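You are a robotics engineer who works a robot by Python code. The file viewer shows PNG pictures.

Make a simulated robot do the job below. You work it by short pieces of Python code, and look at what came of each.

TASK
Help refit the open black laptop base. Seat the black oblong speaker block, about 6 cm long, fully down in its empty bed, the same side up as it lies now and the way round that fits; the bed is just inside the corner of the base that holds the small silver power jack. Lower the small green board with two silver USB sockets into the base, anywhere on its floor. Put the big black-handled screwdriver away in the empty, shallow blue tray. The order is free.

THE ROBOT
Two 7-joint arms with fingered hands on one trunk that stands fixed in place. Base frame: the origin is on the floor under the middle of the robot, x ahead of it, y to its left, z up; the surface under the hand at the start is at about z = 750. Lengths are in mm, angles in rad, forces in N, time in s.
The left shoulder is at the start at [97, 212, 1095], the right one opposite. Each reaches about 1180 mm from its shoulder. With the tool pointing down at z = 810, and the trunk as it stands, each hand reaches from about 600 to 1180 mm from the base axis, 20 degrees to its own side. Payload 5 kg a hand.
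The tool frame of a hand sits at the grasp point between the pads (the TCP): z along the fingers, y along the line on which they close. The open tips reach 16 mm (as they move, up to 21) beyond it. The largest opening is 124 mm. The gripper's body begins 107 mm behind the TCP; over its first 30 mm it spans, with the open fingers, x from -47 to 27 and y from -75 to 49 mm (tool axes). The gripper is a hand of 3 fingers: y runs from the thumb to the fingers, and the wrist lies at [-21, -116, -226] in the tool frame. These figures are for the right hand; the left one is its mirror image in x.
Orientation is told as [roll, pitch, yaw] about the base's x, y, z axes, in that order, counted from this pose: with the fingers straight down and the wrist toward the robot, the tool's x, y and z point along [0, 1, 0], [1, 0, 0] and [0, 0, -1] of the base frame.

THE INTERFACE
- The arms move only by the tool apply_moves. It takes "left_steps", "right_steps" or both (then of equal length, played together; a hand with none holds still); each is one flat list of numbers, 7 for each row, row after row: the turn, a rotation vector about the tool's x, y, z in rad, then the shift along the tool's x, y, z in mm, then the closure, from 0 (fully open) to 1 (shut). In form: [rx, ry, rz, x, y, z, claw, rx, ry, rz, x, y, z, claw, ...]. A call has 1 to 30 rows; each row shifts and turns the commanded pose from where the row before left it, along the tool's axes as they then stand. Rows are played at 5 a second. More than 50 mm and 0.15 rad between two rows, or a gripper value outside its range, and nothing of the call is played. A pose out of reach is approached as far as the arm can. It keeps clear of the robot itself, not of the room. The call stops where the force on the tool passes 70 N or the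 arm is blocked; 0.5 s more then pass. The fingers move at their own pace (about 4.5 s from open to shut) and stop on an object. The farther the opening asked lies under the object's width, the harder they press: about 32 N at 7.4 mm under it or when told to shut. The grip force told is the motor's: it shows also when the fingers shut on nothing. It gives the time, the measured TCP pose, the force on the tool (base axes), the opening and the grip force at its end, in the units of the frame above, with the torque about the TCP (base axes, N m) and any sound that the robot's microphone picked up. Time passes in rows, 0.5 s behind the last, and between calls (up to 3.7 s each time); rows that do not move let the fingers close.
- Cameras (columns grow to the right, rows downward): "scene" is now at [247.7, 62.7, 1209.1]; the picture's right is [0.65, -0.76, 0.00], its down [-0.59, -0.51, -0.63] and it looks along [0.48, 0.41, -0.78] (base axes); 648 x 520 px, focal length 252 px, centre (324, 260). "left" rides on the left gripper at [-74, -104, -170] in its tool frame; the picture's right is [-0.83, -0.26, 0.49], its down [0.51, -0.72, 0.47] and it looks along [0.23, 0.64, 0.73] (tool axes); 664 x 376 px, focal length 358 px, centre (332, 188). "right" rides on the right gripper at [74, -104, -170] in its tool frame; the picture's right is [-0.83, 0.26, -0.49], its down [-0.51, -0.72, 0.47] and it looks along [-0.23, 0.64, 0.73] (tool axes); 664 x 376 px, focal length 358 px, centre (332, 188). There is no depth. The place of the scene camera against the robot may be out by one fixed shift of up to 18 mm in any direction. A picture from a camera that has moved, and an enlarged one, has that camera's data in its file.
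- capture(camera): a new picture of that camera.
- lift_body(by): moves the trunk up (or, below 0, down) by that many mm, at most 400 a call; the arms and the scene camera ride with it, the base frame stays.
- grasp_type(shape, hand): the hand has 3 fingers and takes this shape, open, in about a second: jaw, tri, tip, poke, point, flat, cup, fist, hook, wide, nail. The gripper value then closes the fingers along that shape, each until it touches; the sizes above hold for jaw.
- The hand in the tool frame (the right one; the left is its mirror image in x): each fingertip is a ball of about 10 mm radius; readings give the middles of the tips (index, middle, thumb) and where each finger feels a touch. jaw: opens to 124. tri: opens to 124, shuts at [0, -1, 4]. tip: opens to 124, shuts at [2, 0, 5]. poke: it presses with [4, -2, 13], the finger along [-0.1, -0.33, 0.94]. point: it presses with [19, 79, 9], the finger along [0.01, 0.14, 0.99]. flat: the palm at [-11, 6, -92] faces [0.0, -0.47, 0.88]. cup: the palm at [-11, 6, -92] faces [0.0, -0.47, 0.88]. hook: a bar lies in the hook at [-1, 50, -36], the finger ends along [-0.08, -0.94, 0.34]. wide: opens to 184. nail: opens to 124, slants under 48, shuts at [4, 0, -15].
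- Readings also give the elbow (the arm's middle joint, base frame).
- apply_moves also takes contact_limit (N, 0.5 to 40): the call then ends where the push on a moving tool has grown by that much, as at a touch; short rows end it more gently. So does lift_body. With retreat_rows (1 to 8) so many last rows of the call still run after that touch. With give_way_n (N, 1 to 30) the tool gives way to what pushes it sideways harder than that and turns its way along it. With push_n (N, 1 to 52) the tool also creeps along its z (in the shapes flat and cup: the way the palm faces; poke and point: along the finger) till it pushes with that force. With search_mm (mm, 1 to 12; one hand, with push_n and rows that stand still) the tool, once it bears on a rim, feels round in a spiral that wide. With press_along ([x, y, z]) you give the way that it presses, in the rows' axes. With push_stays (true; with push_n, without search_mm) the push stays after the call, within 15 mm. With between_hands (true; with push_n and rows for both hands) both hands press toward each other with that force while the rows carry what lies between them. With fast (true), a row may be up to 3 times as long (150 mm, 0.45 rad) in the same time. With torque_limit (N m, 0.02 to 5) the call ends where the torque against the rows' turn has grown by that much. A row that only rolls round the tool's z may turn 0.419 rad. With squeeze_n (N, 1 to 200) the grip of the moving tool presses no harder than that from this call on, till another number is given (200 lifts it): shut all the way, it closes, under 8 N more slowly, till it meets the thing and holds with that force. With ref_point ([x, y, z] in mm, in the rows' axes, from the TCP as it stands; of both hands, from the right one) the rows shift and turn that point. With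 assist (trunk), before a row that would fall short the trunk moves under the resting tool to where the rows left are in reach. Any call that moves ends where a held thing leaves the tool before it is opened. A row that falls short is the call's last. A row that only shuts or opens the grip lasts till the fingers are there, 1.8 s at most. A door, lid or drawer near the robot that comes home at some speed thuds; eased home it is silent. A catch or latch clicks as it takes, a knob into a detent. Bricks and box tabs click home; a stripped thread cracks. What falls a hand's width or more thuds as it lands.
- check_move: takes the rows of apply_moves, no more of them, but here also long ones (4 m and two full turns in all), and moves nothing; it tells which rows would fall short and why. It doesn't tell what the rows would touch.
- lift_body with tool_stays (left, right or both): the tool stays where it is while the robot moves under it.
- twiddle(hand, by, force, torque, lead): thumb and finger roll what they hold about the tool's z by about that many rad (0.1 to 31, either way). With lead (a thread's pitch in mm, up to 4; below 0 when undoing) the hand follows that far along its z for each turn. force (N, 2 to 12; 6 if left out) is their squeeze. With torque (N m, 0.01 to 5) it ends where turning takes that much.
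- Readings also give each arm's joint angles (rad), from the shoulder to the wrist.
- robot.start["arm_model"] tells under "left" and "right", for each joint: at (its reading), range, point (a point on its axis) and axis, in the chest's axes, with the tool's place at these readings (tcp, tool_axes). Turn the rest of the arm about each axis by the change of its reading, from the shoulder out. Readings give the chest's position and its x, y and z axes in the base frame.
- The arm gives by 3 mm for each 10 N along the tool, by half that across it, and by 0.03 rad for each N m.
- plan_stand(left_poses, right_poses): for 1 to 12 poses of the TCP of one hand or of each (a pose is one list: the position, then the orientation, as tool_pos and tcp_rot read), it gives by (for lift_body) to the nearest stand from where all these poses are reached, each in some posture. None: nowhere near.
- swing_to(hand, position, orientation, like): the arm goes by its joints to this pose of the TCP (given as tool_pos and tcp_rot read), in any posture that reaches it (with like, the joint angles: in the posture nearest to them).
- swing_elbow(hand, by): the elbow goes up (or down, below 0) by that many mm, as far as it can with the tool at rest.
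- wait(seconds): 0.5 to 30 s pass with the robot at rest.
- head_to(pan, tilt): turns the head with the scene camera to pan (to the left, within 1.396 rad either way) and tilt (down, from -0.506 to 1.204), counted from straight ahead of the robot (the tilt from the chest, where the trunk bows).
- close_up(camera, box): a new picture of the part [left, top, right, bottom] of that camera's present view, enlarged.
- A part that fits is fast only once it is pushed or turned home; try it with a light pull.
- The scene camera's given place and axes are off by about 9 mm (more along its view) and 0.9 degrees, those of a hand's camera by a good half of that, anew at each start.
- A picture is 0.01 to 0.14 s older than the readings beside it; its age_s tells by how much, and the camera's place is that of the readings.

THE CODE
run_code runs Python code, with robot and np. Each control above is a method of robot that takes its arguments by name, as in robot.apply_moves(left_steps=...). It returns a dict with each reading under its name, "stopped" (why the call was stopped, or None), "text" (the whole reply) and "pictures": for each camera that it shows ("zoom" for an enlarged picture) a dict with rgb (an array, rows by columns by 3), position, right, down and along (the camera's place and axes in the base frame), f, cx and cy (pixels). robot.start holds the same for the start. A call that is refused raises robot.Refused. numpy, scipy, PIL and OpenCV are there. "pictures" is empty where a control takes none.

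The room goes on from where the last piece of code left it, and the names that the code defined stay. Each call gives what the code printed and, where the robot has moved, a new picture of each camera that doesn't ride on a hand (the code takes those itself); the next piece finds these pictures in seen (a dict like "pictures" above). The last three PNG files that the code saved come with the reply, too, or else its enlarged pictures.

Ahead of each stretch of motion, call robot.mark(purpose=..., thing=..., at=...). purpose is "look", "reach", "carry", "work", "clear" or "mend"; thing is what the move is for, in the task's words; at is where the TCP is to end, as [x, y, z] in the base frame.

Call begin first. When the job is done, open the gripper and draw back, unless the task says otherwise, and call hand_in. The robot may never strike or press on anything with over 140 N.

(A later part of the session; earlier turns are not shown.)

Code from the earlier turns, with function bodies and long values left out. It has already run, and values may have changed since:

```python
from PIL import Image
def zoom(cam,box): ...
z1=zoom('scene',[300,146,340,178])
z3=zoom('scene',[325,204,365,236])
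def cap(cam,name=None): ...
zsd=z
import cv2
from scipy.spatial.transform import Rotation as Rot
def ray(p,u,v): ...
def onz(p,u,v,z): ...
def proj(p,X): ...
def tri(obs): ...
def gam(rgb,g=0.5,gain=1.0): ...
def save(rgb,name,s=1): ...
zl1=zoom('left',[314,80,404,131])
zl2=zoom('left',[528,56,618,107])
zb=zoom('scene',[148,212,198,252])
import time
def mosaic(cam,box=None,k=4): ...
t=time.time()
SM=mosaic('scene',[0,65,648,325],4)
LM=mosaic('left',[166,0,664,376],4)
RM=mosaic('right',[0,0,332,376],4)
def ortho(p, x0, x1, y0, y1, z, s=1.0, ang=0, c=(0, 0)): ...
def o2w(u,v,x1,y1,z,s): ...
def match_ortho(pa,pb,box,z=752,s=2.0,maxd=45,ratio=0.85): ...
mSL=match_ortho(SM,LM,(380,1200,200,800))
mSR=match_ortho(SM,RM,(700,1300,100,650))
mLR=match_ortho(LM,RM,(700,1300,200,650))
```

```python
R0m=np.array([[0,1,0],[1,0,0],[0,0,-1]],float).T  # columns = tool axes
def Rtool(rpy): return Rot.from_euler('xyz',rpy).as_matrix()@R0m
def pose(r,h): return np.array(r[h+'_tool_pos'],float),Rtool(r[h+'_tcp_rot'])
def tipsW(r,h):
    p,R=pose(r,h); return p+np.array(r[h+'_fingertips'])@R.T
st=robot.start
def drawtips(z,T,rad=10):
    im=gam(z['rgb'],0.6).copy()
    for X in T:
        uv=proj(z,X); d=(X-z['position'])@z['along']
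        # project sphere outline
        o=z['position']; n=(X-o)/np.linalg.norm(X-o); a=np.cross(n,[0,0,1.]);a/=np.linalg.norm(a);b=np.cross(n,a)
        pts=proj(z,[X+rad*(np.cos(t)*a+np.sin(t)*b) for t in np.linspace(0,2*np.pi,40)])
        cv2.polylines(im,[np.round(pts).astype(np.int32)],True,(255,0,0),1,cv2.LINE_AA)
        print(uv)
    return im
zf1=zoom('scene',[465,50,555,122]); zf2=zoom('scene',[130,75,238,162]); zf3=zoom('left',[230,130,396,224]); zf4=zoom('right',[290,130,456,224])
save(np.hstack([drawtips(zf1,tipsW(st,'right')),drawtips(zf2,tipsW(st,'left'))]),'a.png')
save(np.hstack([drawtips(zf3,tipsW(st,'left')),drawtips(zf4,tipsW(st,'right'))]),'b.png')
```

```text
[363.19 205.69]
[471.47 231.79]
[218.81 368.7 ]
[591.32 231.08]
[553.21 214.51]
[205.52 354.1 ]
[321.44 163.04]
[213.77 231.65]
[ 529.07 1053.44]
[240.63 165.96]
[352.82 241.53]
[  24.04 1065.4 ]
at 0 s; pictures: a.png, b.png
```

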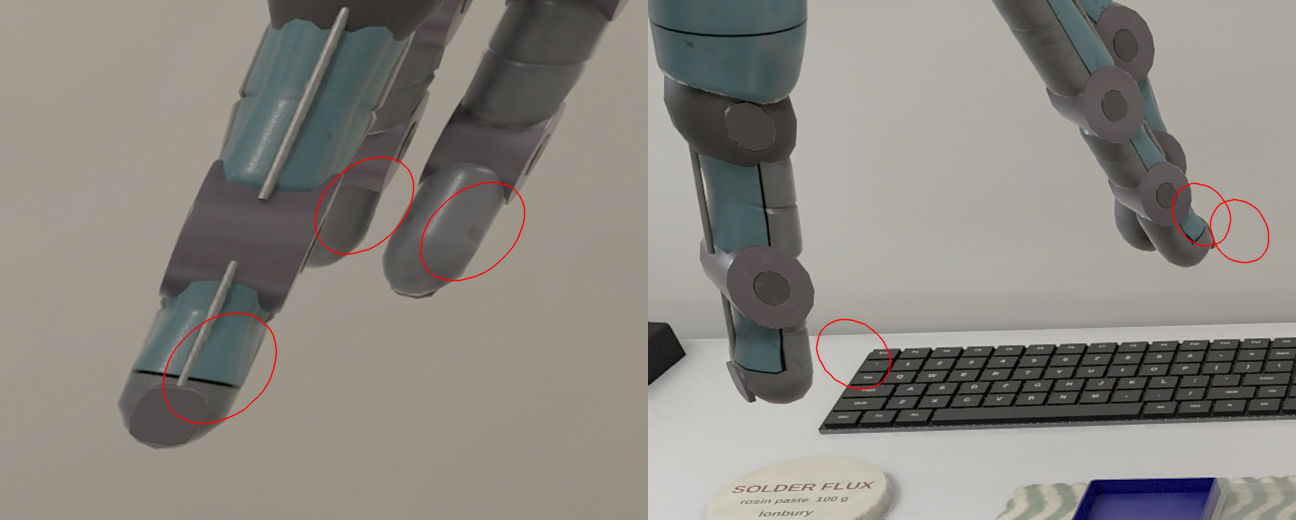

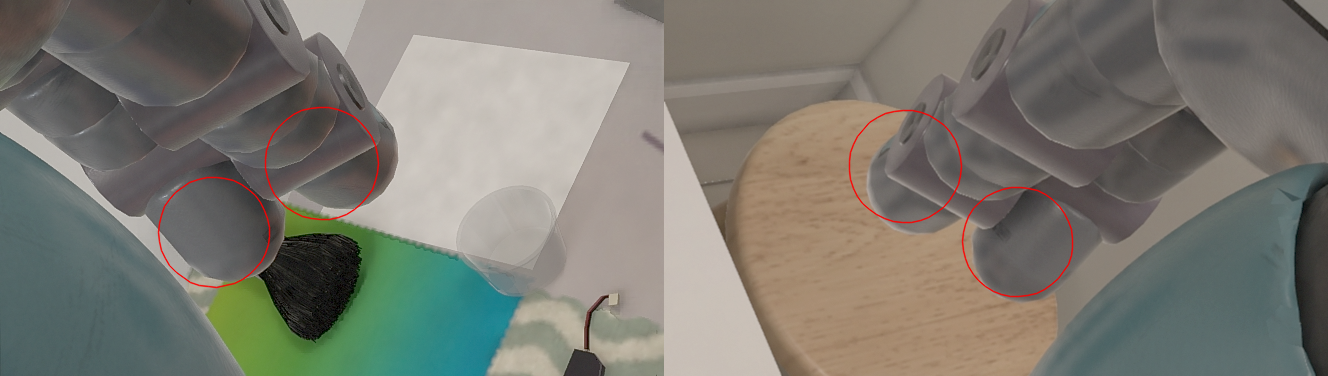

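```python
from scipy.optimize import least_squares
CAMS=['scene','left','right']
cal={c:np.zeros(6) for c in CAMS}
def fix(p,c,v=None):
    v=cal[c] if v is None else v
    A=np.stack([p['right'],p['down'],p['along']],1)
    U,_,Vt=np.linalg.svd(A);A=U@Vt
    q=dict(p); q['position']=np.array(p['position'])+A@v[:3]
    B=A@Rot.from_rotvec(v[3:]).as_matrix()
    q['right'],q['down'],q['along']=B.T
    return q
# tracks: dict(obs=[(cam,pic,u,v)], sig (rad), table(bool/offset), X known)
tracks=[]
def T(obs,sig=0.0012,dz=None,X=None): tracks.append(dict(obs=obs,sig=sig,dz=dz,X=X))
s,l,r_='scene','left','right'
T([(s,SM,1534,337),(l,LM,821,54),(r_,RM,411,309)],dz=0)
T([(s,SM,1349,342),(l,LM,686,318)],dz=0)
T([(s,SM,1503,304),(l,LM,755,61),(r_,RM,306.5,227)])
T([(s,SM,1501,297),(l,LM,735,59),(r_,RM,301,198.5)])
T([(s,SM,1735,234),(r_,RM,911,38)],dz=0)
T([(s,SM,1206,382),(l,LM,670,555)],dz=0.5)
T([(s,SM,1599,408),(r_,RM,558,602)],sig=0.002)
T([(s,SM,1638,484),(r_,RM,634,874)],sig=0.002)
T([(s,SM,1822,380),(r_,RM,1042,511)],sig=0.002)
T([(s,SM,1611,277),(r_,RM,622,148)],sig=0.002)
T([(s,SM,1793,467),(r_,RM,974,767)],sig=0.002)
T([(s,SM,1402,624),(l,LM,1646,294)])
T([(s,SM,1267,546),(l,LM,1286,495)])
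T([(s,SM,1226,582),(l,LM,1371,592)])
TR=tipsW(st,'right');TL=tipsW(st,'left')
T([(s,zf1,172,398)],0.003,X=TR[2]);T([(s,zf1,430,250)],0.003,X=TR[1])
T([(s,zf2,130,370)],0.003,X=TL[2]);T([(s,zf2,535,240)],0.003,X=TL[0]);T([(s,zf2,492,222)],0.003,X=TL[1])
T([(l,zf3,342,153)],0.004,X=TL[0]);T([(l,zf3,229,226)],0.004,X=TL[1])
T([(r_,zf4,257,178)],0.004,X=TR[0]);T([(r_,zf4,363,246)],0.004,X=TR[1])
for a,b,wa,wb in mSL[::2]:
    d=(wb-wa)[:2]
    if np.linalg.norm(d-[15.7+(wa[0]-600)*0.013,-13.8])<2.0 and wa[1]>540: T([(s,SM,*a),(l,LM,*b)],0.0015,dz=1.0)
for a,b,wa,wb in mSR:
    if np.linalg.norm((wb-wa)[:2]-[7,-16])<1.5: T([(s,SM,*a),(r_,RM,*b)],0.0015)
for a,b,wa,wb in mLR[::2]:
    if np.linalg.norm((wb-wa)[:2]-[-17.3,10.1])<1: T([(l,LM,*a),(r_,RM,*b)],0.0015)
print(len(tracks))
def resid(x,verbose=False):
    vs={c:x[6*i:6*i+6]*np.array([1,1,1,1e-3,1e-3,1e-3]) for i,c in enumerate(CAMS)}; zt=x[18]
    cache={};out=[]
    for t in tracks:
        ob=[]
        for c,p,u,v in t['obs']:
            if id(p) not in cache: cache[id(p)]=fix(p,c,vs[c])
            ob.append((cache[id(p)],u,v))
        X=t['X'] if t['X'] is not None else tri(ob)[0]
        e=[]
        for q,u,v in ob:
            o,d=ray(q,u,v);w=(X-o)/np.linalg.norm(X-o)
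            e+=list((w-d)/t['sig'])
        if t['dz'] is not None: e.append((X[2]-zt-t['dz'])/1.5)
        if verbose: print(X,np.round(np.linalg.norm(e),1))
        out+=e
    out+=list(x[0:6]/[10,10,14,10,10,10])+list(x[6:12]/[3,3,4,5.5,5.5,5.5])+list(x[12:18]/[3,3,4,5.5,5.5,5.5])+[(zt-ZT0)/ZTs]
    return np.array(out)
ZT0,ZTs=750,5
def solve(x0=None):
    global xs,ZT
    if x0 is None: x0=np.r_[np.zeros(18),750]
    sol=least_squares(resid,x0,loss='soft_l1',f_scale=2.0); xs=sol.x; ZT=xs[18]
    for i,c in enumerate(CAMS): cal[c]=xs[6*i:6*i+6]*np.array([1,1,1,1e-3,1e-3,1e-3])
    sd=np.sqrt(np.diag(np.linalg.inv(sol.jac.T@sol.jac)))
    print(xs[:18].reshape(3,6),xs[18],sol.cost);print(sd[:18].reshape(3,6),sd[18])
solve()
tt=tracks; tracks=tt[:23]; resid(xs,True); tracks=tt
```

```text
111
[[ 5.94 -9.69  8.67 -1.38 15.46  2.96]
 [-4.15  1.35  9.82  3.09  0.76 -1.51]
 [-1.41 -0.28 -5.42  4.22 -4.74 -2.97]] 751.8902770946008 23.66318897863937
[[2.57 1.7  1.52 2.52 3.2  2.44]
 [1.26 1.02 1.91 2.92 3.98 2.99]
 [1.42 1.19 2.37 3.76 4.27 3.22]] 1.773047266234569
[1090.03  473.86  751.48] 0.4
[968.74 594.43 752.41] 0.8
[1078.28  504.63  776.15] 0.5
[1086.31  512.15  778.18] 0.8
[1418.58  429.32  752.01] 0.1
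[835.17 645.21 752.41] 0.5
[1002.61  360.39  763.72] 0.5
[926.38 284.85 764.94] 0.5
[1163.52  238.67  765.32] 0.1
[1210.4   465.77  767.14] 0.0
[1032.45  207.34  760.26] 0.3
[694.62 333.7  754.44] 0.6
[692.36 450.6  761.01] 0.4
[648.23 449.7  756.63] 0.1
[ 749.4   146.97 1063.33] 0.6
[ 892.79  130.42 1060.99] 0.4
[420.4 618.9 986.4] 1.1
[562.7  610.4  984.59] 0.4
[562.9  634.5  984.32] 0.9
[562.7  610.4  984.59] 0.7
[562.9  634.5  984.32] 0.4
[ 892.71  156.12 1061.96] 0.8
[ 892.79  130.42 1060.99] 0.6
at 0 s; pictures: none, as the robot has not moved
```

```python
fS=lambda p:fix(p,'scene'); fL=lambda p:fix(p,'left'); fR=lambda p:fix(p,'right')
print('block (triangulated)')
k=1/1.5
B={}
for n,(a,b) in dict(topNL=((214,289),(494,412)),botNL=((217,327),(524,456)),topFL=((197,232),(376,423)),topFR=((466,208),(491,120)),topNR=((444,271),(586,150)),botNR=((445,303),(612,196)),lipL=((249,219),(388,357)),lipR=((345,211),(427,252)),notch=((437,242),(547,153))).items():
    X,res=tri([(fS(z1),*a),(fL(zl1),b[0]*k,b[1]*k)]);B[n]=X;print(n,X,res)
print('board')
U={}
for n,(a,b) in dict(u1FL=((221,345),(688,414)),u1BL=((209,283),(541,408)),u2FR=((383,331),(726,213)),u2BR=((371,270),(582,211)),hole=((231,254),(418,402)),cor=((295,179),(276,304)),cap=((407,186),(404,143)),u1bot=((221,368),(677,454)),ring=((409,276),(551,195))).items():
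    X,res=tri([(fS(z3),*a),(fL(zl2),b[0]*k,b[1]*k)]);U[n]=X;print(n,X,res)
print('screwdriver')
q=fS(zsd)
for n,(u,v,z) in dict(tip=(67,345,755),tip2=(67,345,760),neck=(325,287,761),end=(594,228,763),mid=(490,251,763),up=(480,208,763),lo=(495,289,763)).items(): print(n,onz(q,u,v,z))
print('tray')
q=fS(SM)
for u,v in [(1396,416),(1600,408),(1639,485),(1416,496)]: print(onz(q,u,v,765))
q=fL(LM)
for u,v in [(967,242),(1244,224)]: print(onz(q,u,v,765))
print(tri([(fS(SM),1396,416),(q,967,242)]),tri([(fS(SM),1416,496),(q,1244,224)]))
def grid_ortho(p,c,ang,hx,hy,z,s,g=0.6,gain=1,step=10):
    o=gam(ortho(p,-hx,hx,-hy,hy,z,s,ang,c),g,gain).copy()
    for x in range(-int(hx//step)*step,int(hx)+1,step):
        v=int(round((hx-x)*s));cv2.line(o,(0,v),(10,v),(255,0,0),1); cv2.putText(o,str(x),(12,v+4),0,0.4,(255,0,0))
        for y in range(-int(hy//step)*step,int(hy)+1,step):
            u=int(round((hy-y)*s)); cv2.circle(o,(u,v),1,(255,0,0),-1)
    for y in range(-int(hy//step)*step,int(hy)+1,step):
        u=int(round((hy-y)*s));cv2.line(o,(u,0),(u,10),(255,0,0),1); cv2.putText(o,str(y),(u-8,22),0,0.4,(255,0,0))
    return o
save(grid_ortho(fS(zsd),(660,0),np.radians(56),40,110,762,5),'a.png')
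save(grid_ortho(fL(zl1),B['topNL'][:2],np.radians(56),40,80,B['topNL'][2],8),'b.png')
save(grid_ortho(fL(zl2),U['hole'][:2],np.radians(42),50,60,755,8),'c.png')
```

```text
block (triangulated)
topNL [835.01 590.94 761.36] [0.86 0.86]
botNL [835.06 590.96 751.96] [0.08 0.08]
topFL [847.28 607.06 762.23] [0.22 0.22]
topFR [892.29 570.71 762.02] [0.15 0.15]
topNR [873.8  560.76 760.44] [1.25 1.25]
botNR [873.81 561.02 751.82] [0.01 0.01]
lipL [856.98 600.95 763.36] [0.27 0.27]
lipR [873.69 588.67 762.53] [0.13 0.13]
notch [876.86 565.84 762.81] [0.31 0.31]
board
u1FL [657.59 345.2  758.34] [0.09 0.09]
u1BL [666.14 354.58 760.28] [0.16 0.16]
u2FR [677.13 327.04 758.61] [0.14 0.14]
u2BR [685.84 336.26 760.29] [0.31 0.31]
hole [678.44 359.34 755.33] [0.3 0.3]
cor [698.58 361.53 757.1 ] [0.42 0.42]
cap [704.44 342.79 762.5 ] [0.23 0.23]
u1bot [658.42 345.63 752.09] [0.36 0.36]
ring [693.91 333.84 754.86] [0.32 0.32]
screwdriver
tip [575.78  69.41 755.  ]
tip2 [572.32  69.38 760.  ]
neck [650.67  11.12 761.  ]
end [735.58 -53.16 763.  ]
mid [701.35 -27.75 763.  ]
up [717.76 -19.25 763.  ]
lo [686.55 -33.96 763.  ]
tray
[881.6 478.1 765. ]
[1000.91  359.42  765.  ]
[925.48 284.04 765.  ]
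[804.39 402.54 765.  ]
[882.84 478.37 765.  ]
[804.05 401.39 765.  ]
(array([882.37, 478.44, 764.9 ]), array([0.37, 0.37])) (array([803.07, 401.75, 766.  ]), array([0.06, 0.06]))
at 0 s; pictures: a.png, b.png, c.png
```

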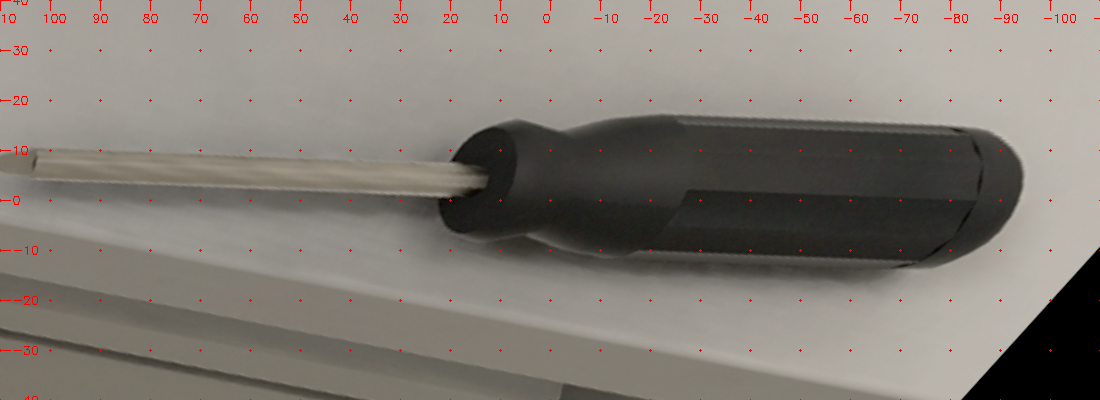

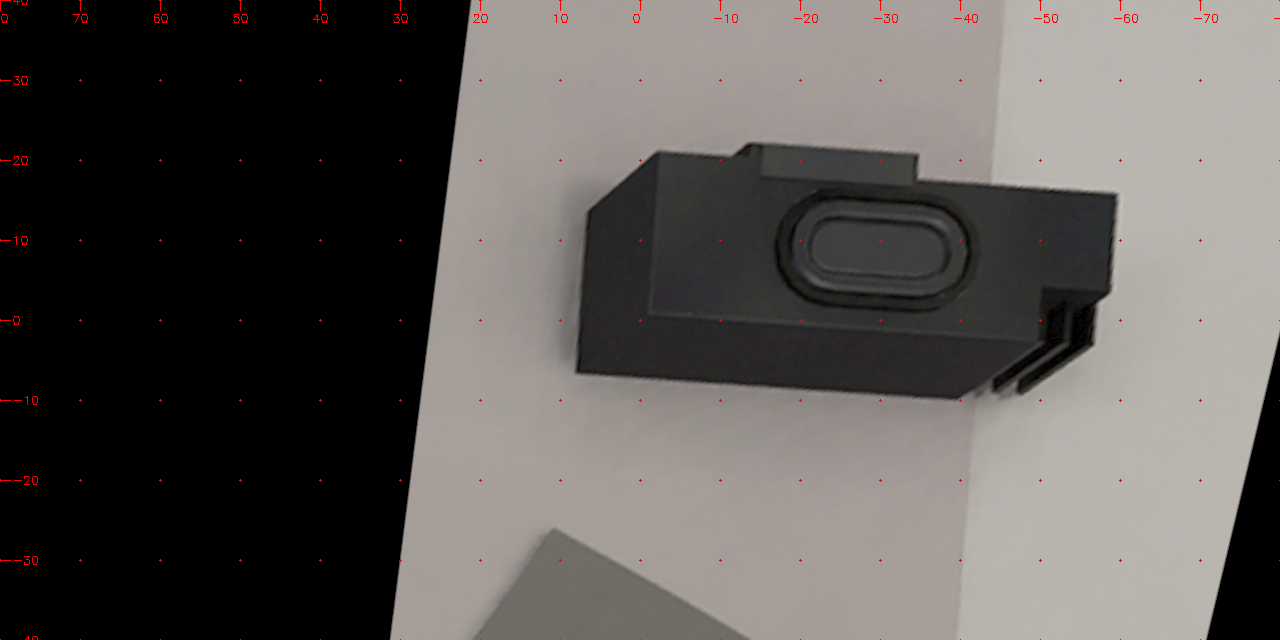

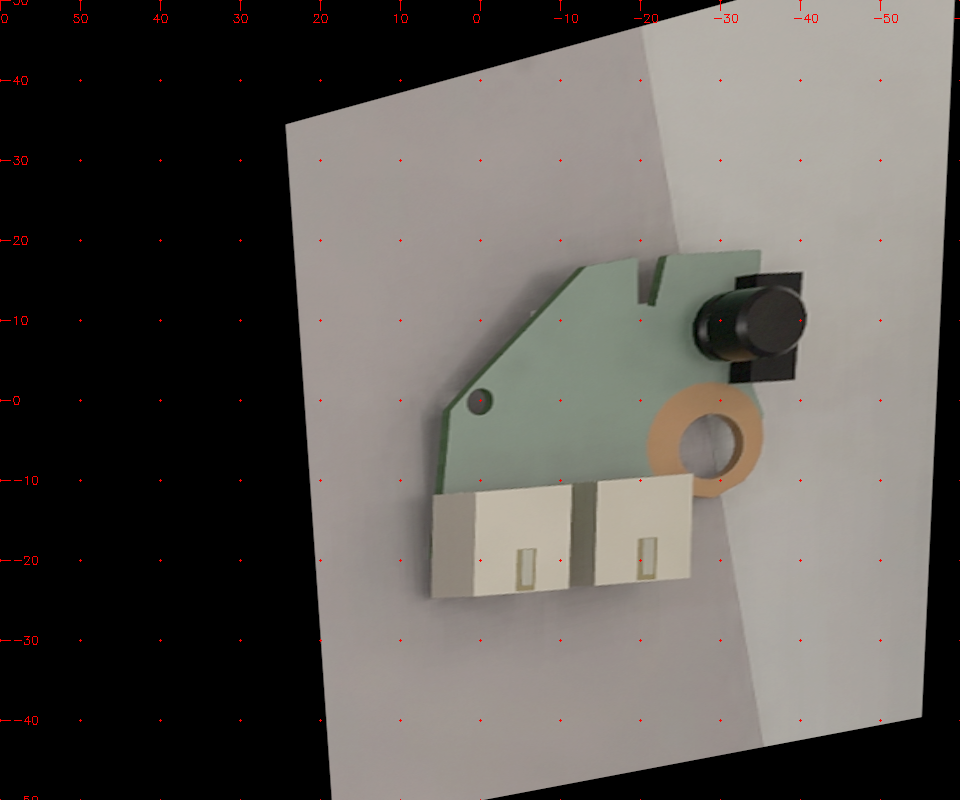

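```python
def avgzoom(cam,box,n=6):
    zs=[zoom(cam,box) for _ in range(n)]
    z=dict(zs[0]); z['rgb']=np.mean([a['rgb'].astype(np.float32) for a in zs],0); return z
zb=avgzoom('scene',[146,208,200,251.33],8)
save(gam(zb['rgb'],0.7,4.0),'a.png',2.2)
save(grid_ortho(fS(zb),(355,670),np.radians(46),60,70,755,9,0.7,4),'b.png')
zb1=avgzoom('scene',[305,150,335,174],8)
save(gam(zb1['rgb'],0.7,5.0),'c.png',1.5)
```

```text
at 0 s; pictures: a.png, b.png, c.png
```

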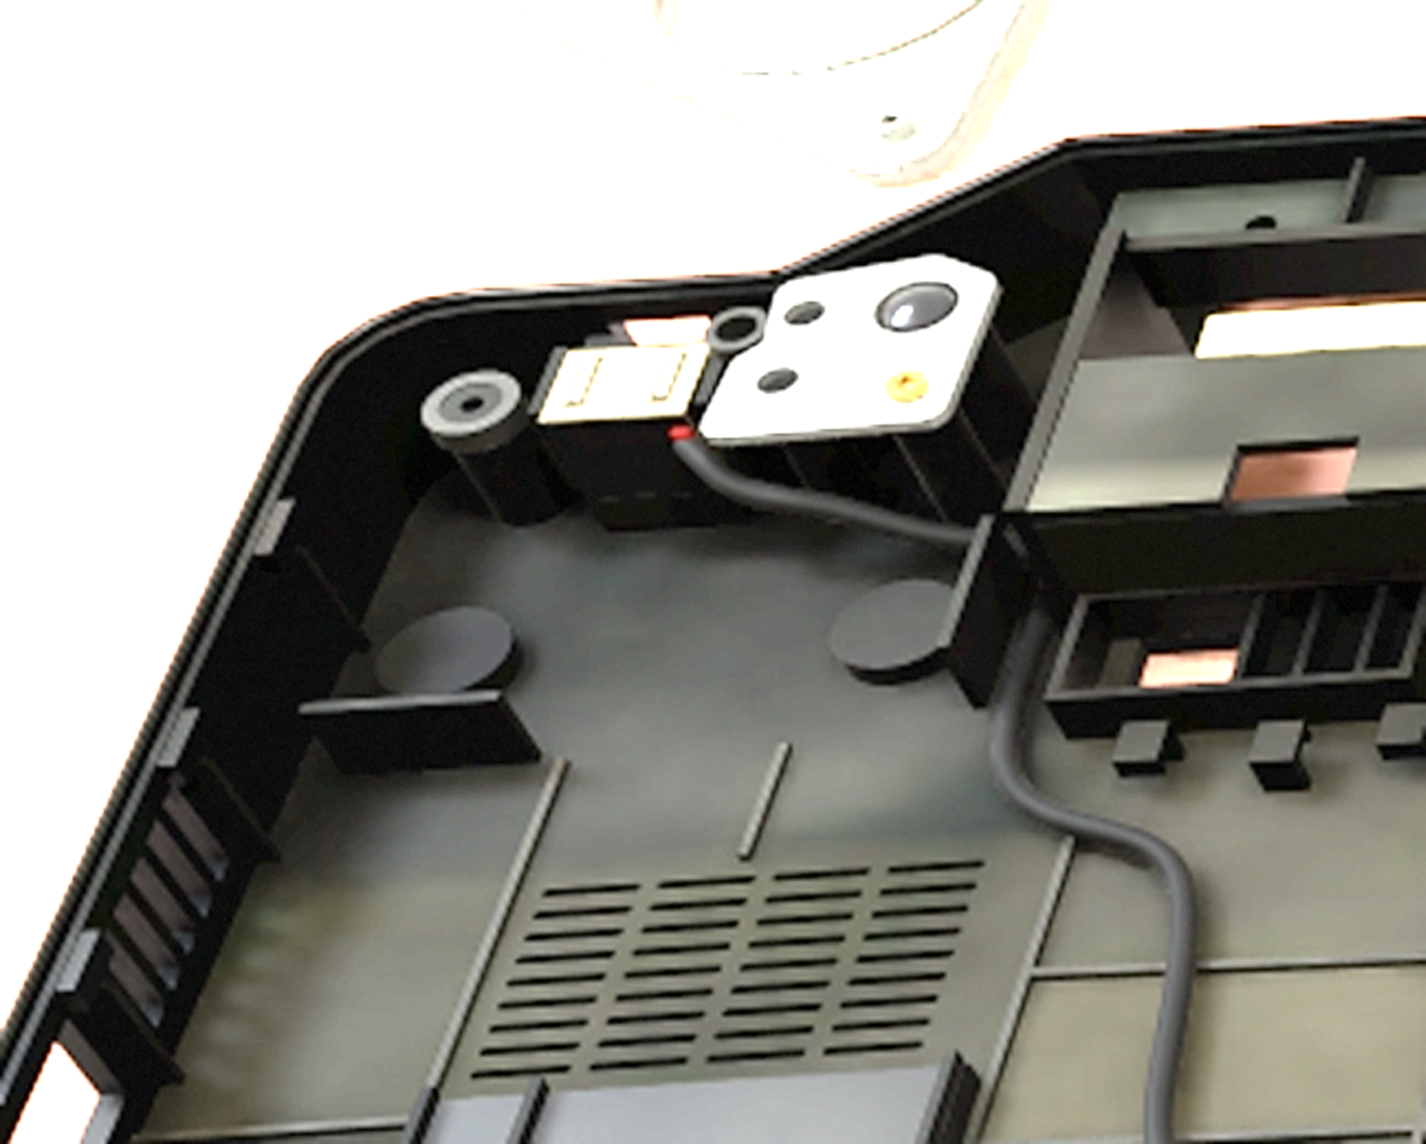

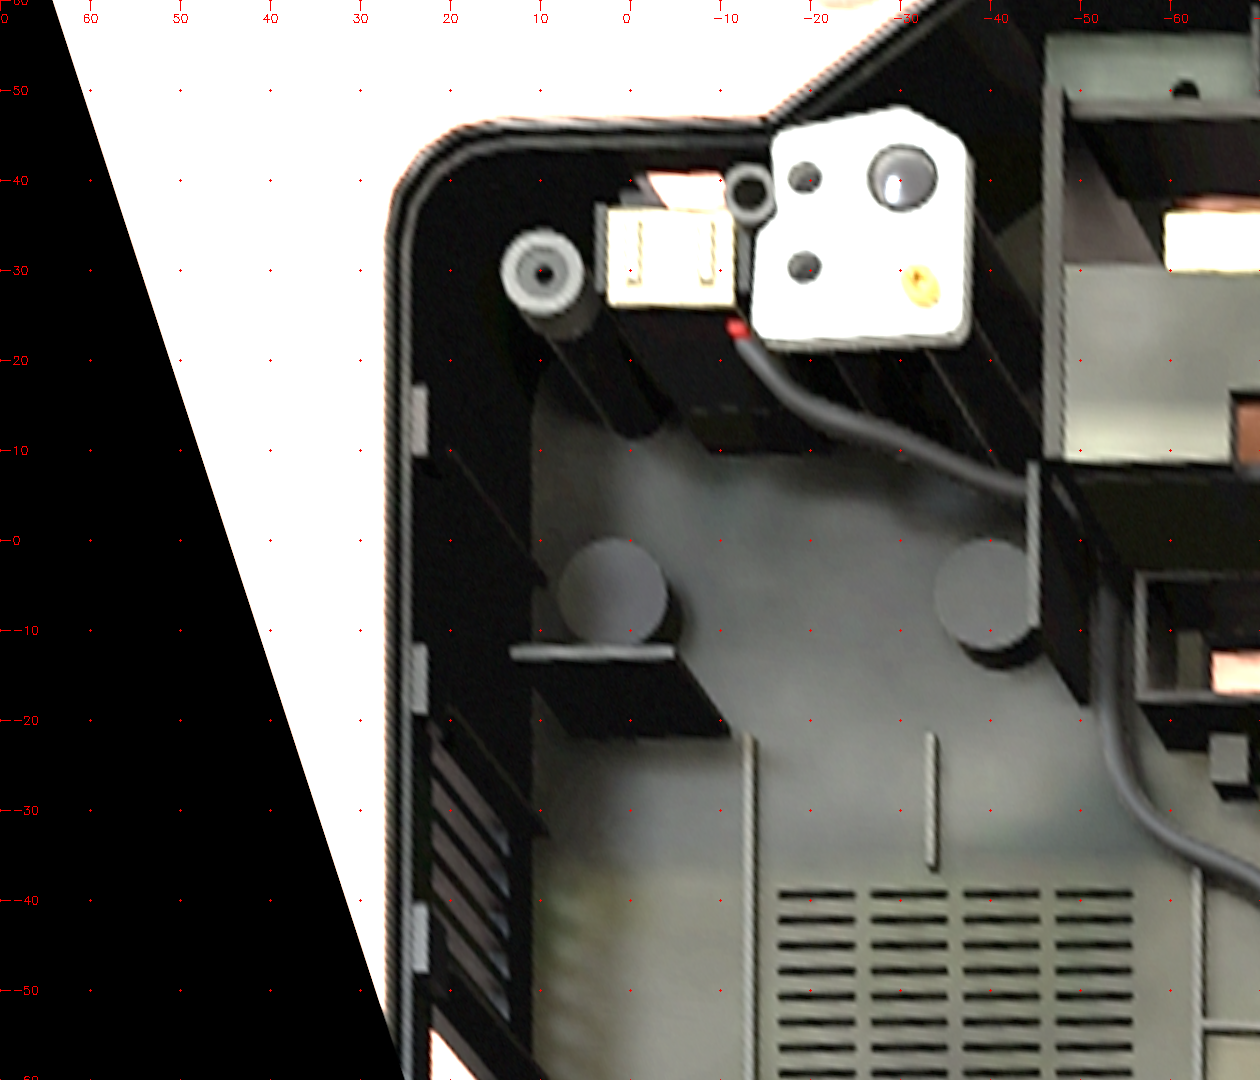

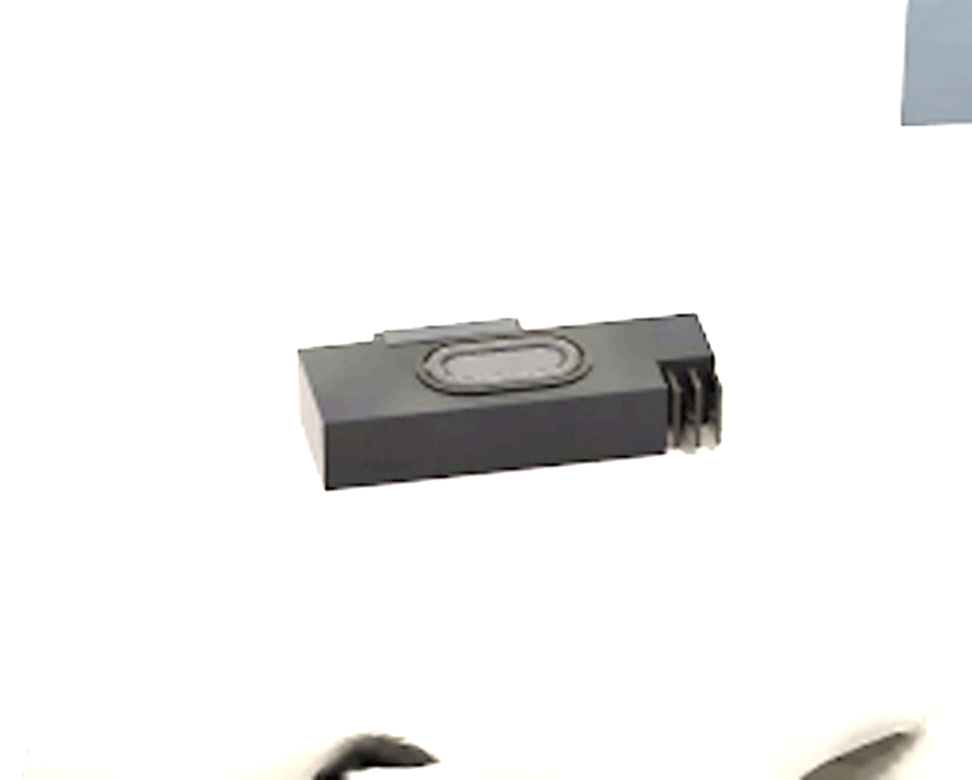

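```python
LC=np.array([355.,670.]);LA=np.radians(46)
def L2W(u,v,z): return np.array([LC[0]+u*np.cos(LA)-v*np.sin(LA),LC[1]+u*np.sin(LA)+v*np.cos(LA),z])
def W2L(X):
    d=np.asarray(X)[...,:2]-LC; return np.stack([d[...,0]*np.cos(LA)+d[...,1]*np.sin(LA),-d[...,0]*np.sin(LA)+d[...,1]*np.cos(LA),np.asarray(X)[...,2]],-1)
save(grid_ortho(fS(SM),L2W(-60,-160,0)[:2],LA,160,220,755,3,0.6,2,20),'a.png')
def Ry(yaw,tilt=0,roll=0):
    # yaw about z (deg); tilt>0 raises the finger side; roll about the pinch line
    return Rot.from_euler('ZYX',[yaw,-tilt,roll],degrees=True).as_matrix()@R0m
def rows_from(p,R,poses):
    out=[]
    for q,Q,c in poses:
        out+=list(Rot.from_matrix(R.T@Q).as_rotvec())+list(R.T@(np.array(q,float)-p))+[float(c)]
        p,R=np.array(q,float),Q
    return [float(a) for a in out]
last=st
def chk(h,poses):
    p,R=pose(last,h)
    r=robot.check_move(**{h+'_steps':rows_from(p,R,poses)}); print(r['text'])
chk('left',[((680,345,850),Ry(44),0),((680,345,765),Ry(44),0),((680,345,850),Ry(44),0),((320,540,850),Ry(100),0),((320,540,768),Ry(100),0),((320,540,850),Ry(100),0),((863,585,850),Ry(51),0),((863,585,766),Ry(51),0),((863,585,850),Ry(51),0),((365,650,850),Ry(46,20),0),((365,650,775),Ry(46,20),0)])
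chk('left',[((680,345,850),Ry(44),0),((320,540,850),Ry(136),0),((320,540,768),Ry(136),0)])
chk('right',[((695,-22,850),Ry(53),0),((695,-22,768),Ry(53),0),((695,-22,850),Ry(53),0),((940,370,850),Ry(75),0),((940,370,770),Ry(75),0),((912,342,770),Ry(15),0)])
zu=avgzoom('left',[545,60,605,100],4); save(gam(zu['rgb'],0.7),'b.png',1.5)
zu2=avgzoom('scene',[333,211,357,230],4); save(gam(zu2['rgb'],0.7),'c.png',1.2)
```

```text
left hand would fall short: row 4, 5, 6, 7, 10 (row 4: joint 4 at its end (1 is at the shoulder); short by 162.0 mm and 0.384 rad; another posture of the arm reaches the last pose; with assist the robot looks for a place from which the rows are in reach)
left fingertips at the last pose, as now bent (base frame): [[419.0, 691.0, 795.0], [401.0, 708.0, 794.0], [319.0, 600.0, 748.0]]
left hand would fall short: row 3 (row 3: joint 2, 7 at its end (1 is at the shoulder); short by 53.0 mm and 0.017 rad; another posture of the arm reaches the last pose; with assist the robot looks for a place from which the rows are in reach)
left fingertips at the last pose, as now bent (base frame): [[275.0, 594.0, 764.0], [258.0, 576.0, 763.0], [372.0, 488.0, 766.0]]
right hand would fall short: row 4, 5, 6 (row 4: joint 7 at its end (1 is at the shoulder); short by 286.0 mm and 0.244 rad; another posture of the arm reaches the last pose; with assist the robot looks for a place from which the rows are in reach)
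right fingertips at the last pose, as now bent (base frame): [[977.0, 370.0, 766.0], [985.0, 346.0, 765.0], [842.0, 324.0, 769.0]]
at 0 s; pictures: scene, a.png, b.png, c.png
```

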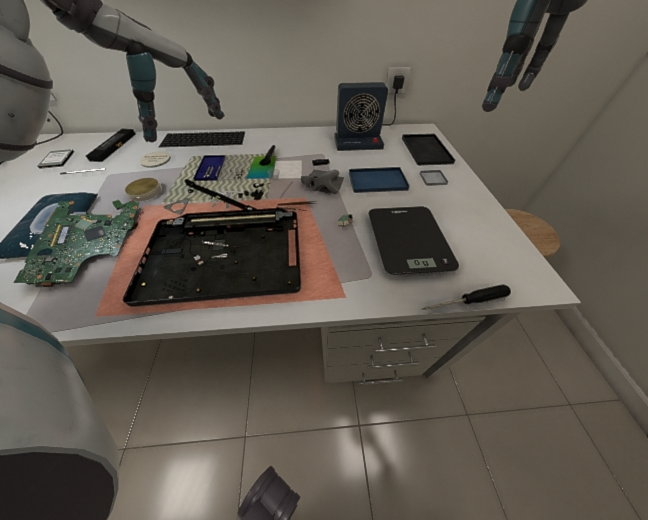

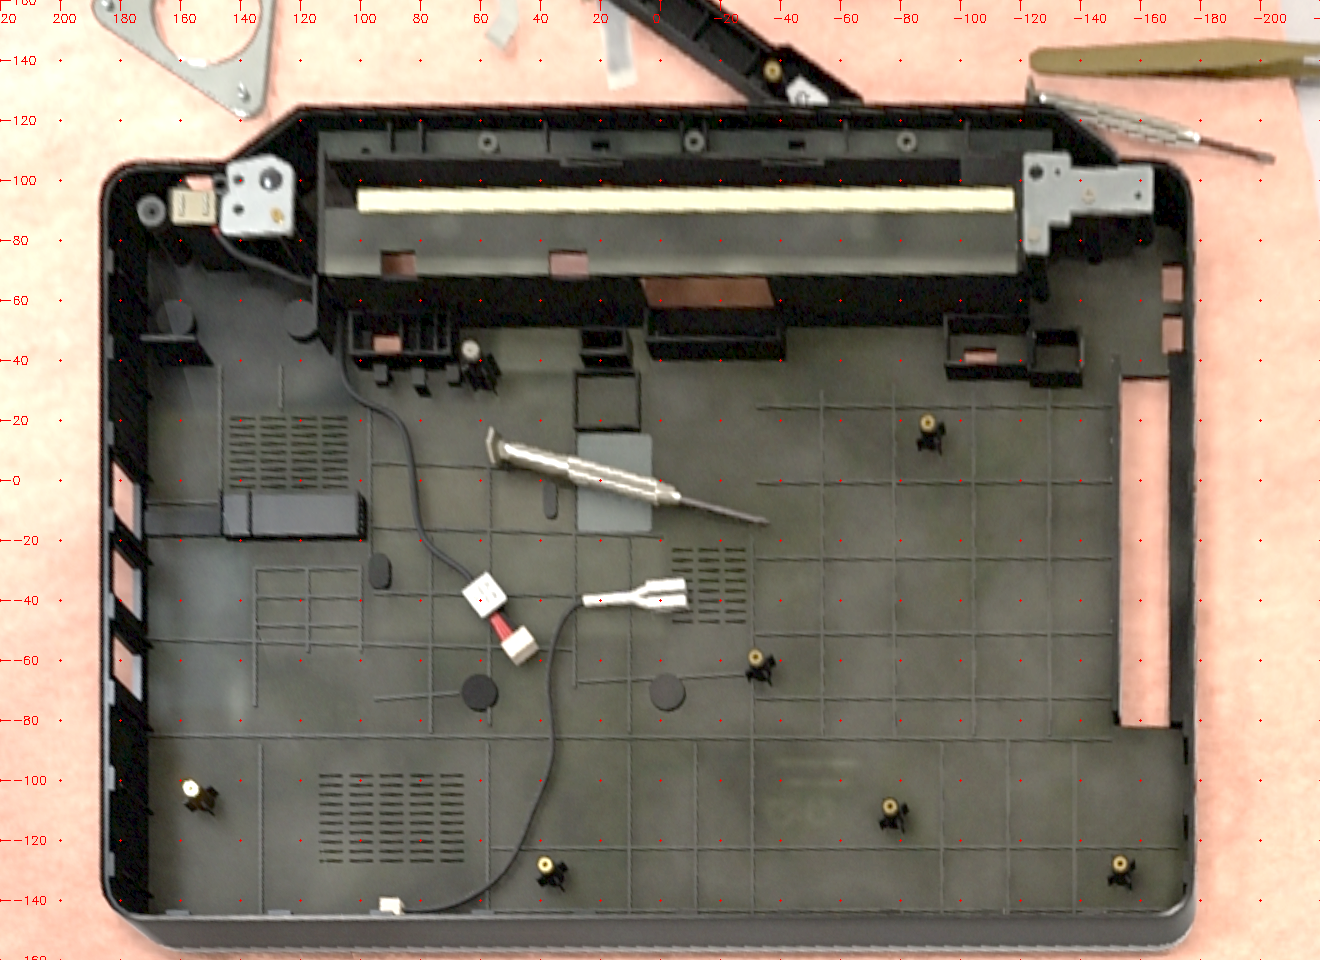

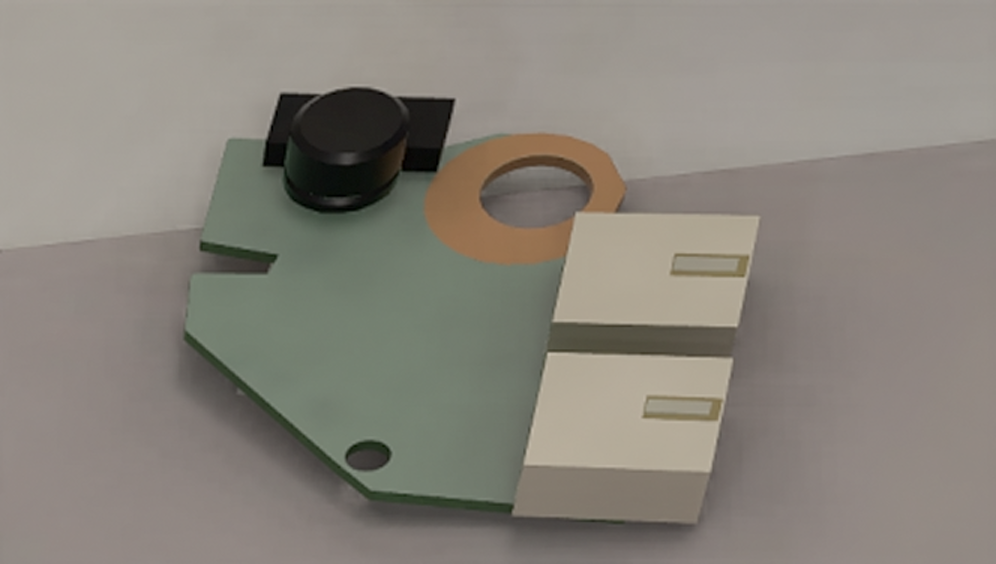

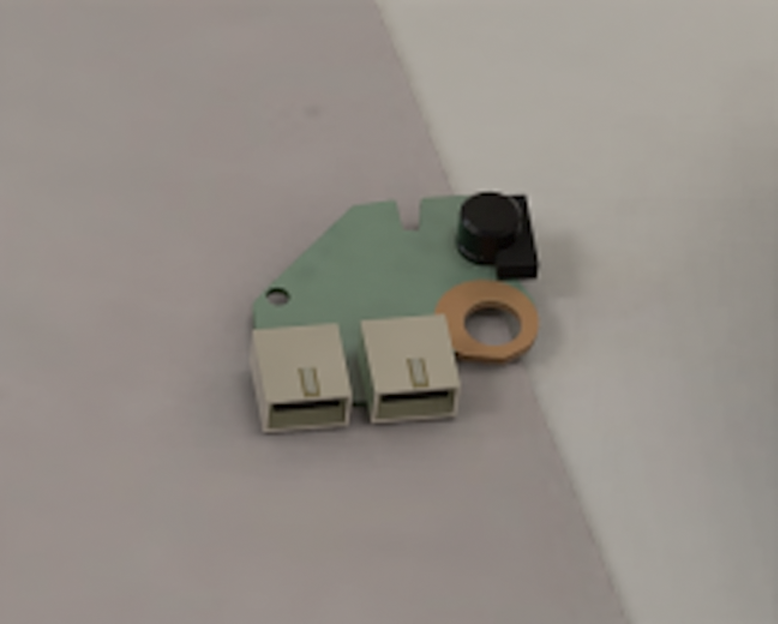

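```python
AM=st['arm_model']
def chest(r): return np.array(r['chest position'],float),np.array(r['chest axes'],float).T
def fk(h,q,ch=None):
    m=AM[h]; cp,cR=chest(last) if ch is None else ch
    R=np.eye(3);t=np.zeros(3);P=[];A=[]
    for i in range(7):
        p=np.array(m['point'][i]);a=np.array(m['axis'][i]);a=a/np.linalg.norm(a)
        P.append(R@p+t);A.append(R@a)
        Ri=cv2.Rodrigues(a*(q[i]-m['at'][i]))[0]
        t=R@(p-Ri@p)+t;R=R@Ri
    tcp=R@np.array(m['tcp'])+t; Rt=R@np.array(m['tool_axes']).T
    return cp+cR@tcp,cR@Rt,cp+np.array(P)@cR.T,np.array(A)@cR.T
def ik(h,p,R,q0,ch=None,mid=0.0,it=100):
    rg=np.array(AM[h]['range']);q=np.array(q0,float)
    for k in range(it):
        x,Q,P,A=fk(h,q,ch)
        e=np.r_[(np.array(p)-x)/300,Rot.from_matrix(R@Q.T).as_rotvec()]
        if np.linalg.norm(e)<1e-4 and (mid==0 or k>20): break
        J=np.vstack([np.cross(A,x-P).T/300,A.T])
        Jp=J.T@np.linalg.inv(J@J.T+1e-3*np.eye(6))
        dq=Jp@e
        if k<15:
            w=(q-rg.mean(1))/(rg[:,1]-rg[:,0])*2
            dq+=-(np.eye(7)-Jp@J)@(w**5)*mid
        n=np.abs(dq).max()
        if n>0.3: dq*=0.3/n
        q=np.clip(q+dq,rg[:,0],rg[:,1])
    return q,np.linalg.norm(e[:3])*300,np.linalg.norm(e[3:]),P
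for h in ('left','right'):
    x,Q,P,A=fk(h,st[h+'_joint angles']);print(x,'\n',P)
def sim(h,poses,mid=0.0,ch=None):
    q=np.array(last[h+'_joint angles']);p0,R0=pose(last,h)
    for p,R,*_ in poses:
        rv=Rot.from_matrix(R0.T@R).as_rotvec()
        for s in np.linspace(0,1,7)[1:]:
            q,e,er,P=ik(h,p0+(np.array(p)-p0)*s,R0@Rot.from_rotvec(rv*s).as_matrix(),q,ch,mid)
        print(np.array(p),q,'err %.0f %.2f'%(e,er),'elb',P[3].round(),'wr',P[5].round())
        p0,R0=np.array(p,float),R
sim('left',[((680,345,850),Ry(44),0),((680,345,765),Ry(44),0),((680,345,850),Ry(44),0),(L2W(-100,-255,800),Ry(70),0),(L2W(-100,-255,768),Ry(70),0),(L2W(-100,-255,768),Ry(100),0),((863,585,850),Ry(51),0),((863,585,766),Ry(51),0),((863,585,850),Ry(51),0),((365,650,850),Ry(46,20),0),((365,650,775),Ry(46,20),0),((365,650,775),Ry(46,0),0)],0.1)
sim('right',[((695,-22,850),Ry(53),0),((695,-22,768),Ry(53),0),((695,-22,850),Ry(53),0),((940,370,850),Ry(75),0),((940,370,770),Ry(75),0),((912,342,770),Ry(15),0)],0.1)
```

```text
[491.63 616.89 987.77] 
 [[  96.79  127.81 1095.13]
 [  96.76  211.51 1095.13]
 [  76.38  339.28 1032.95]
 [  55.18  651.32  908.15]
 [ 163.79  670.82 1003.45]
 [ 376.05  638.42 1213.37]
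 [ 409.09  638.4  1169.39]]
[ 820.21  147.26 1065.31] 
 [[  96.89 -128.09 1095.13]
 [  96.92 -211.89 1095.13]
 [ 232.36 -244.21 1129.86]
 [ 555.55 -284.52 1215.73]
 [ 625.9  -160.3  1245.43]
 [ 704.52  125.91 1290.87]
 [ 737.59  125.92 1246.96]]
[680 345 850] [-0.24  2.16  0.67  2.18  1.07 -1.33  1.98] err 0 0.00 elb [ 332.  597. 1258.] wr [ 582.  280. 1075.]
[680 345 765] [-0.45  2.16  0.7   2.15  0.92 -1.31  2.08] err 0 0.00 elb [ 360.  596. 1207.] wr [582. 280. 990.]
[680 345 850] [-0.28  2.13  0.72  2.18  1.06 -1.36  1.97] err 0 0.00 elb [ 330.  603. 1244.] wr [ 582.  280. 1075.]
[468.97 420.93 800.  ] [ 0.07  1.83  0.23  2.51  0.97 -1.67  2.4 ] err 19 0.04 elb [ 195.  671. 1189.] wr [ 423.  329. 1024.]
[468.97 420.93 768.  ] [-0.03  1.89  0.22  2.51  0.91 -1.6   2.48] err 10 0.02 elb [ 221.  663. 1201.] wr [417. 324. 992.]
[468.97 420.93 768.  ] [-0.18  2.05  0.38  2.41  1.29 -1.64  2.94] err 0 0.00 elb [ 287.  630. 1232.] wr [468. 303. 993.]
[863 585 850] [-0.39  2.2   0.65  1.44  1.27 -1.02  1.49] err 0 0.00 elb [ 365.  587. 1228.] wr [ 774.  508. 1076.]
[863 585 766] [-0.55  2.2   0.69  1.41  1.18 -0.95  1.58] err 0 0.00 elb [ 383.  585. 1187.] wr [774. 508. 992.]
[863 585 850] [-0.43  2.17  0.72  1.44  1.24 -1.06  1.47] err 0 0.00 elb [ 362.  593. 1215.] wr [ 774.  508. 1076.]
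[365 650 850] [-0.27  0.6   1.14  2.51  0.53 -1.28  0.78] err 5 0.01 elb [-186.  510.  848.] wr [ 221.  535. 1021.]
[365 650 775] [-0.21  0.48  0.97  2.47  0.37 -1.16  0.72] err 0 0.00 elb [-192.  460.  804.] wr [221. 531. 947.]
[365 650 775] [-0.3   0.74  1.07  2.36  0.75 -1.42  0.79] err 0 0.00 elb [-157.  559.  883.] wr [ 269.  582. 1001.]
[695 -22 850] [ 2.16  0.8  -1.57  2.02 -1.82  0.94 -2.78] err 0 0.00 elb [ 456. -529. 1083.] wr [ 642. -127. 1076.]
[695 -22 768] [ 2.14  0.78 -1.73  1.99 -1.94  0.8  -2.73] err 0 0.00 elb [ 460. -524. 1069.] wr [ 642. -127.  994.]
[695 -22 850] [ 2.2   0.8  -1.62  2.02 -1.81  0.92 -2.77] err 0 0.00 elb [ 457. -529. 1094.] wr [ 642. -127. 1076.]
[940 370 850] [ 2.11 -0.36 -1.18  0.24 -1.53  1.09 -3.  ] err 34 0.87 elb [ 547.  -52. 1052.] wr [ 915.  194. 1060.]
[940 370 770] [ 2.01 -0.36 -1.2   0.23 -1.54  1.02 -3.  ] err 40 0.93 elb [ 542.  -53. 1010.] wr [910. 191. 980.]
[912 342 770] [ 2.15 -0.24 -1.78  0.8  -2.    0.98 -2.16] err 0 0.00 elb [ 553.  -65. 1067.] wr [806. 291. 996.]
at 0 s; pictures: none, as the robot has not moved
```

```python
from scipy.interpolate import PchipInterpolator
log=[]
claw={'left':0.0,'right':0.0}
def c_of(w): return float(np.clip(1-w/124.,0,1))
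def path(h,wps,step=35,rstep=0.11,start=None,nmin=2):
    p0,R0=pose(last,h) if start is None else start
    P=[p0]+[np.array(w[0],float) for w in wps]; Rs=[R0]+[w[1] for w in wps]; C=[claw[h]]+[w[2] for w in wps]
    E=np.unwrap(np.array([Rot.from_matrix(R@R0m.T).as_euler('ZYX') for R in Rs]),axis=0)
    d=[max(np.linalg.norm(P[i+1]-P[i])/step,Rot.from_matrix(Rs[i].T@Rs[i+1]).magnitude()/rstep,abs(C[i+1]-C[i])/0.05,1e-3) for i in range(len(wps))]
    S=np.r_[0,np.cumsum(d)]
    f=PchipInterpolator(S,np.c_[np.array(P),E,C])
    n=max(nmin,int(np.ceil(S[-1]*1.3)))
    while True:
        t=(np.arange(n)+0.5)/n; v=np.minimum(1,np.minimum(t,1-t)/0.25+0.1); s=np.cumsum(v)/v.sum()*S[-1]
        poses=[(a[:3],Rot.from_euler('ZYX',a[3:6]).as_matrix()@R0m,float(np.clip(a[6],0,1))) for a in f(s)]
        rows=np.array(rows_from(p0,R0,poses)).reshape(-1,7)
        if np.linalg.norm(rows[:,:3],axis=1).max()<0.145 and np.linalg.norm(rows[:,3:6],axis=1).max()<48: break
        n+=1
    return rows
def show(r,h):
    p,R=pose(r,h); e=Rot.from_matrix(R@R0m.T).as_euler('ZYX',degrees=True)
    print('t',r['time_s'],'stopped',r['stopped'],'| pos',p,'yaw,tilt,roll',e*[1,-1,1],'F',r[h+'_ft_force'],'w',r[h+'_width'],'grip',r[h+'_gripper_force'])
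    for ln in r['text'].split('\n'):
        k=ln.split(':')[0]
        if k in ('time_s','chest axes','head pan, tilt','trunk travel left (down, up)') or k.startswith('left_' if h=='right' else 'right_') or k[len(h)+1:] in ('tool_pos','tcp_rot','ft_force','width','gripper_force','shape'): continue
        print('   ',ln)
def play(h,rows,**kw):
    global last
    rows=np.array(rows,float).reshape(-1,7)
    r=robot.apply_moves(**{h+'_steps':[float(a) for a in rows.ravel()]},**kw)
    last={**last,**r}; claw[h]=float(rows[-1,6]); log.append(r); show(r,h); return r
def check(h,rows):
    t=robot.check_move(**{h+'_steps':[float(a) for a in np.ravel(rows)]})['text']; print(len(rows),'rows:',t.split('\n')[0]); return 'would fall short' not in t
def go(h,wps,step=35,rstep=0.11,start=None,hold=0,**kw):
    rows=path(h,wps,step,rstep,start)
    if hold: rows=np.vstack([rows]+[np.r_[np.zeros(6),rows[-1,6]]]*hold)
    if not check(h,rows): raise RuntimeError('short')
    return play(h,rows,**kw)
robot.mark(purpose='reach',thing='big black-handled screwdriver',at=[688,-16,761])
go('right',[((688,-16,850),Ry(53),c_of(62))])
R1=cap('right','a.png')
R1M=mosaic('right',[0,94,498,376],4); save(gam(R1M['rgb'],0.7),'b.png',0.8)
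```

```text
13 rows: every row is in reach
t 3.1 stopped None | pos [686.3 -13.9 848.6] yaw,tilt,roll [53.06  0.17  0.06] F [-0.2, -0.6, -0.1] w 59.7 grip 0.1
    right_torque: [0.03, 0.0, -0.02]
    right_fingertips: [[7.7, 38.2, 4.9], [-14.3, 40.5, 5.0], [-0.7, -41.0, 4.8]]
    right_joint angles: [2.131, 0.791, -1.538, 2.033, -1.845, 0.969, -2.754]
    right_elbow: [462.8, -526.8, 1071.9]
    right joints allow a turn about the tool's z of: [5.934, -0.175]
    chest position: [81.2, 0.4, 1105.4]
at 3 s; pictures: scene, a.png, b.png
```

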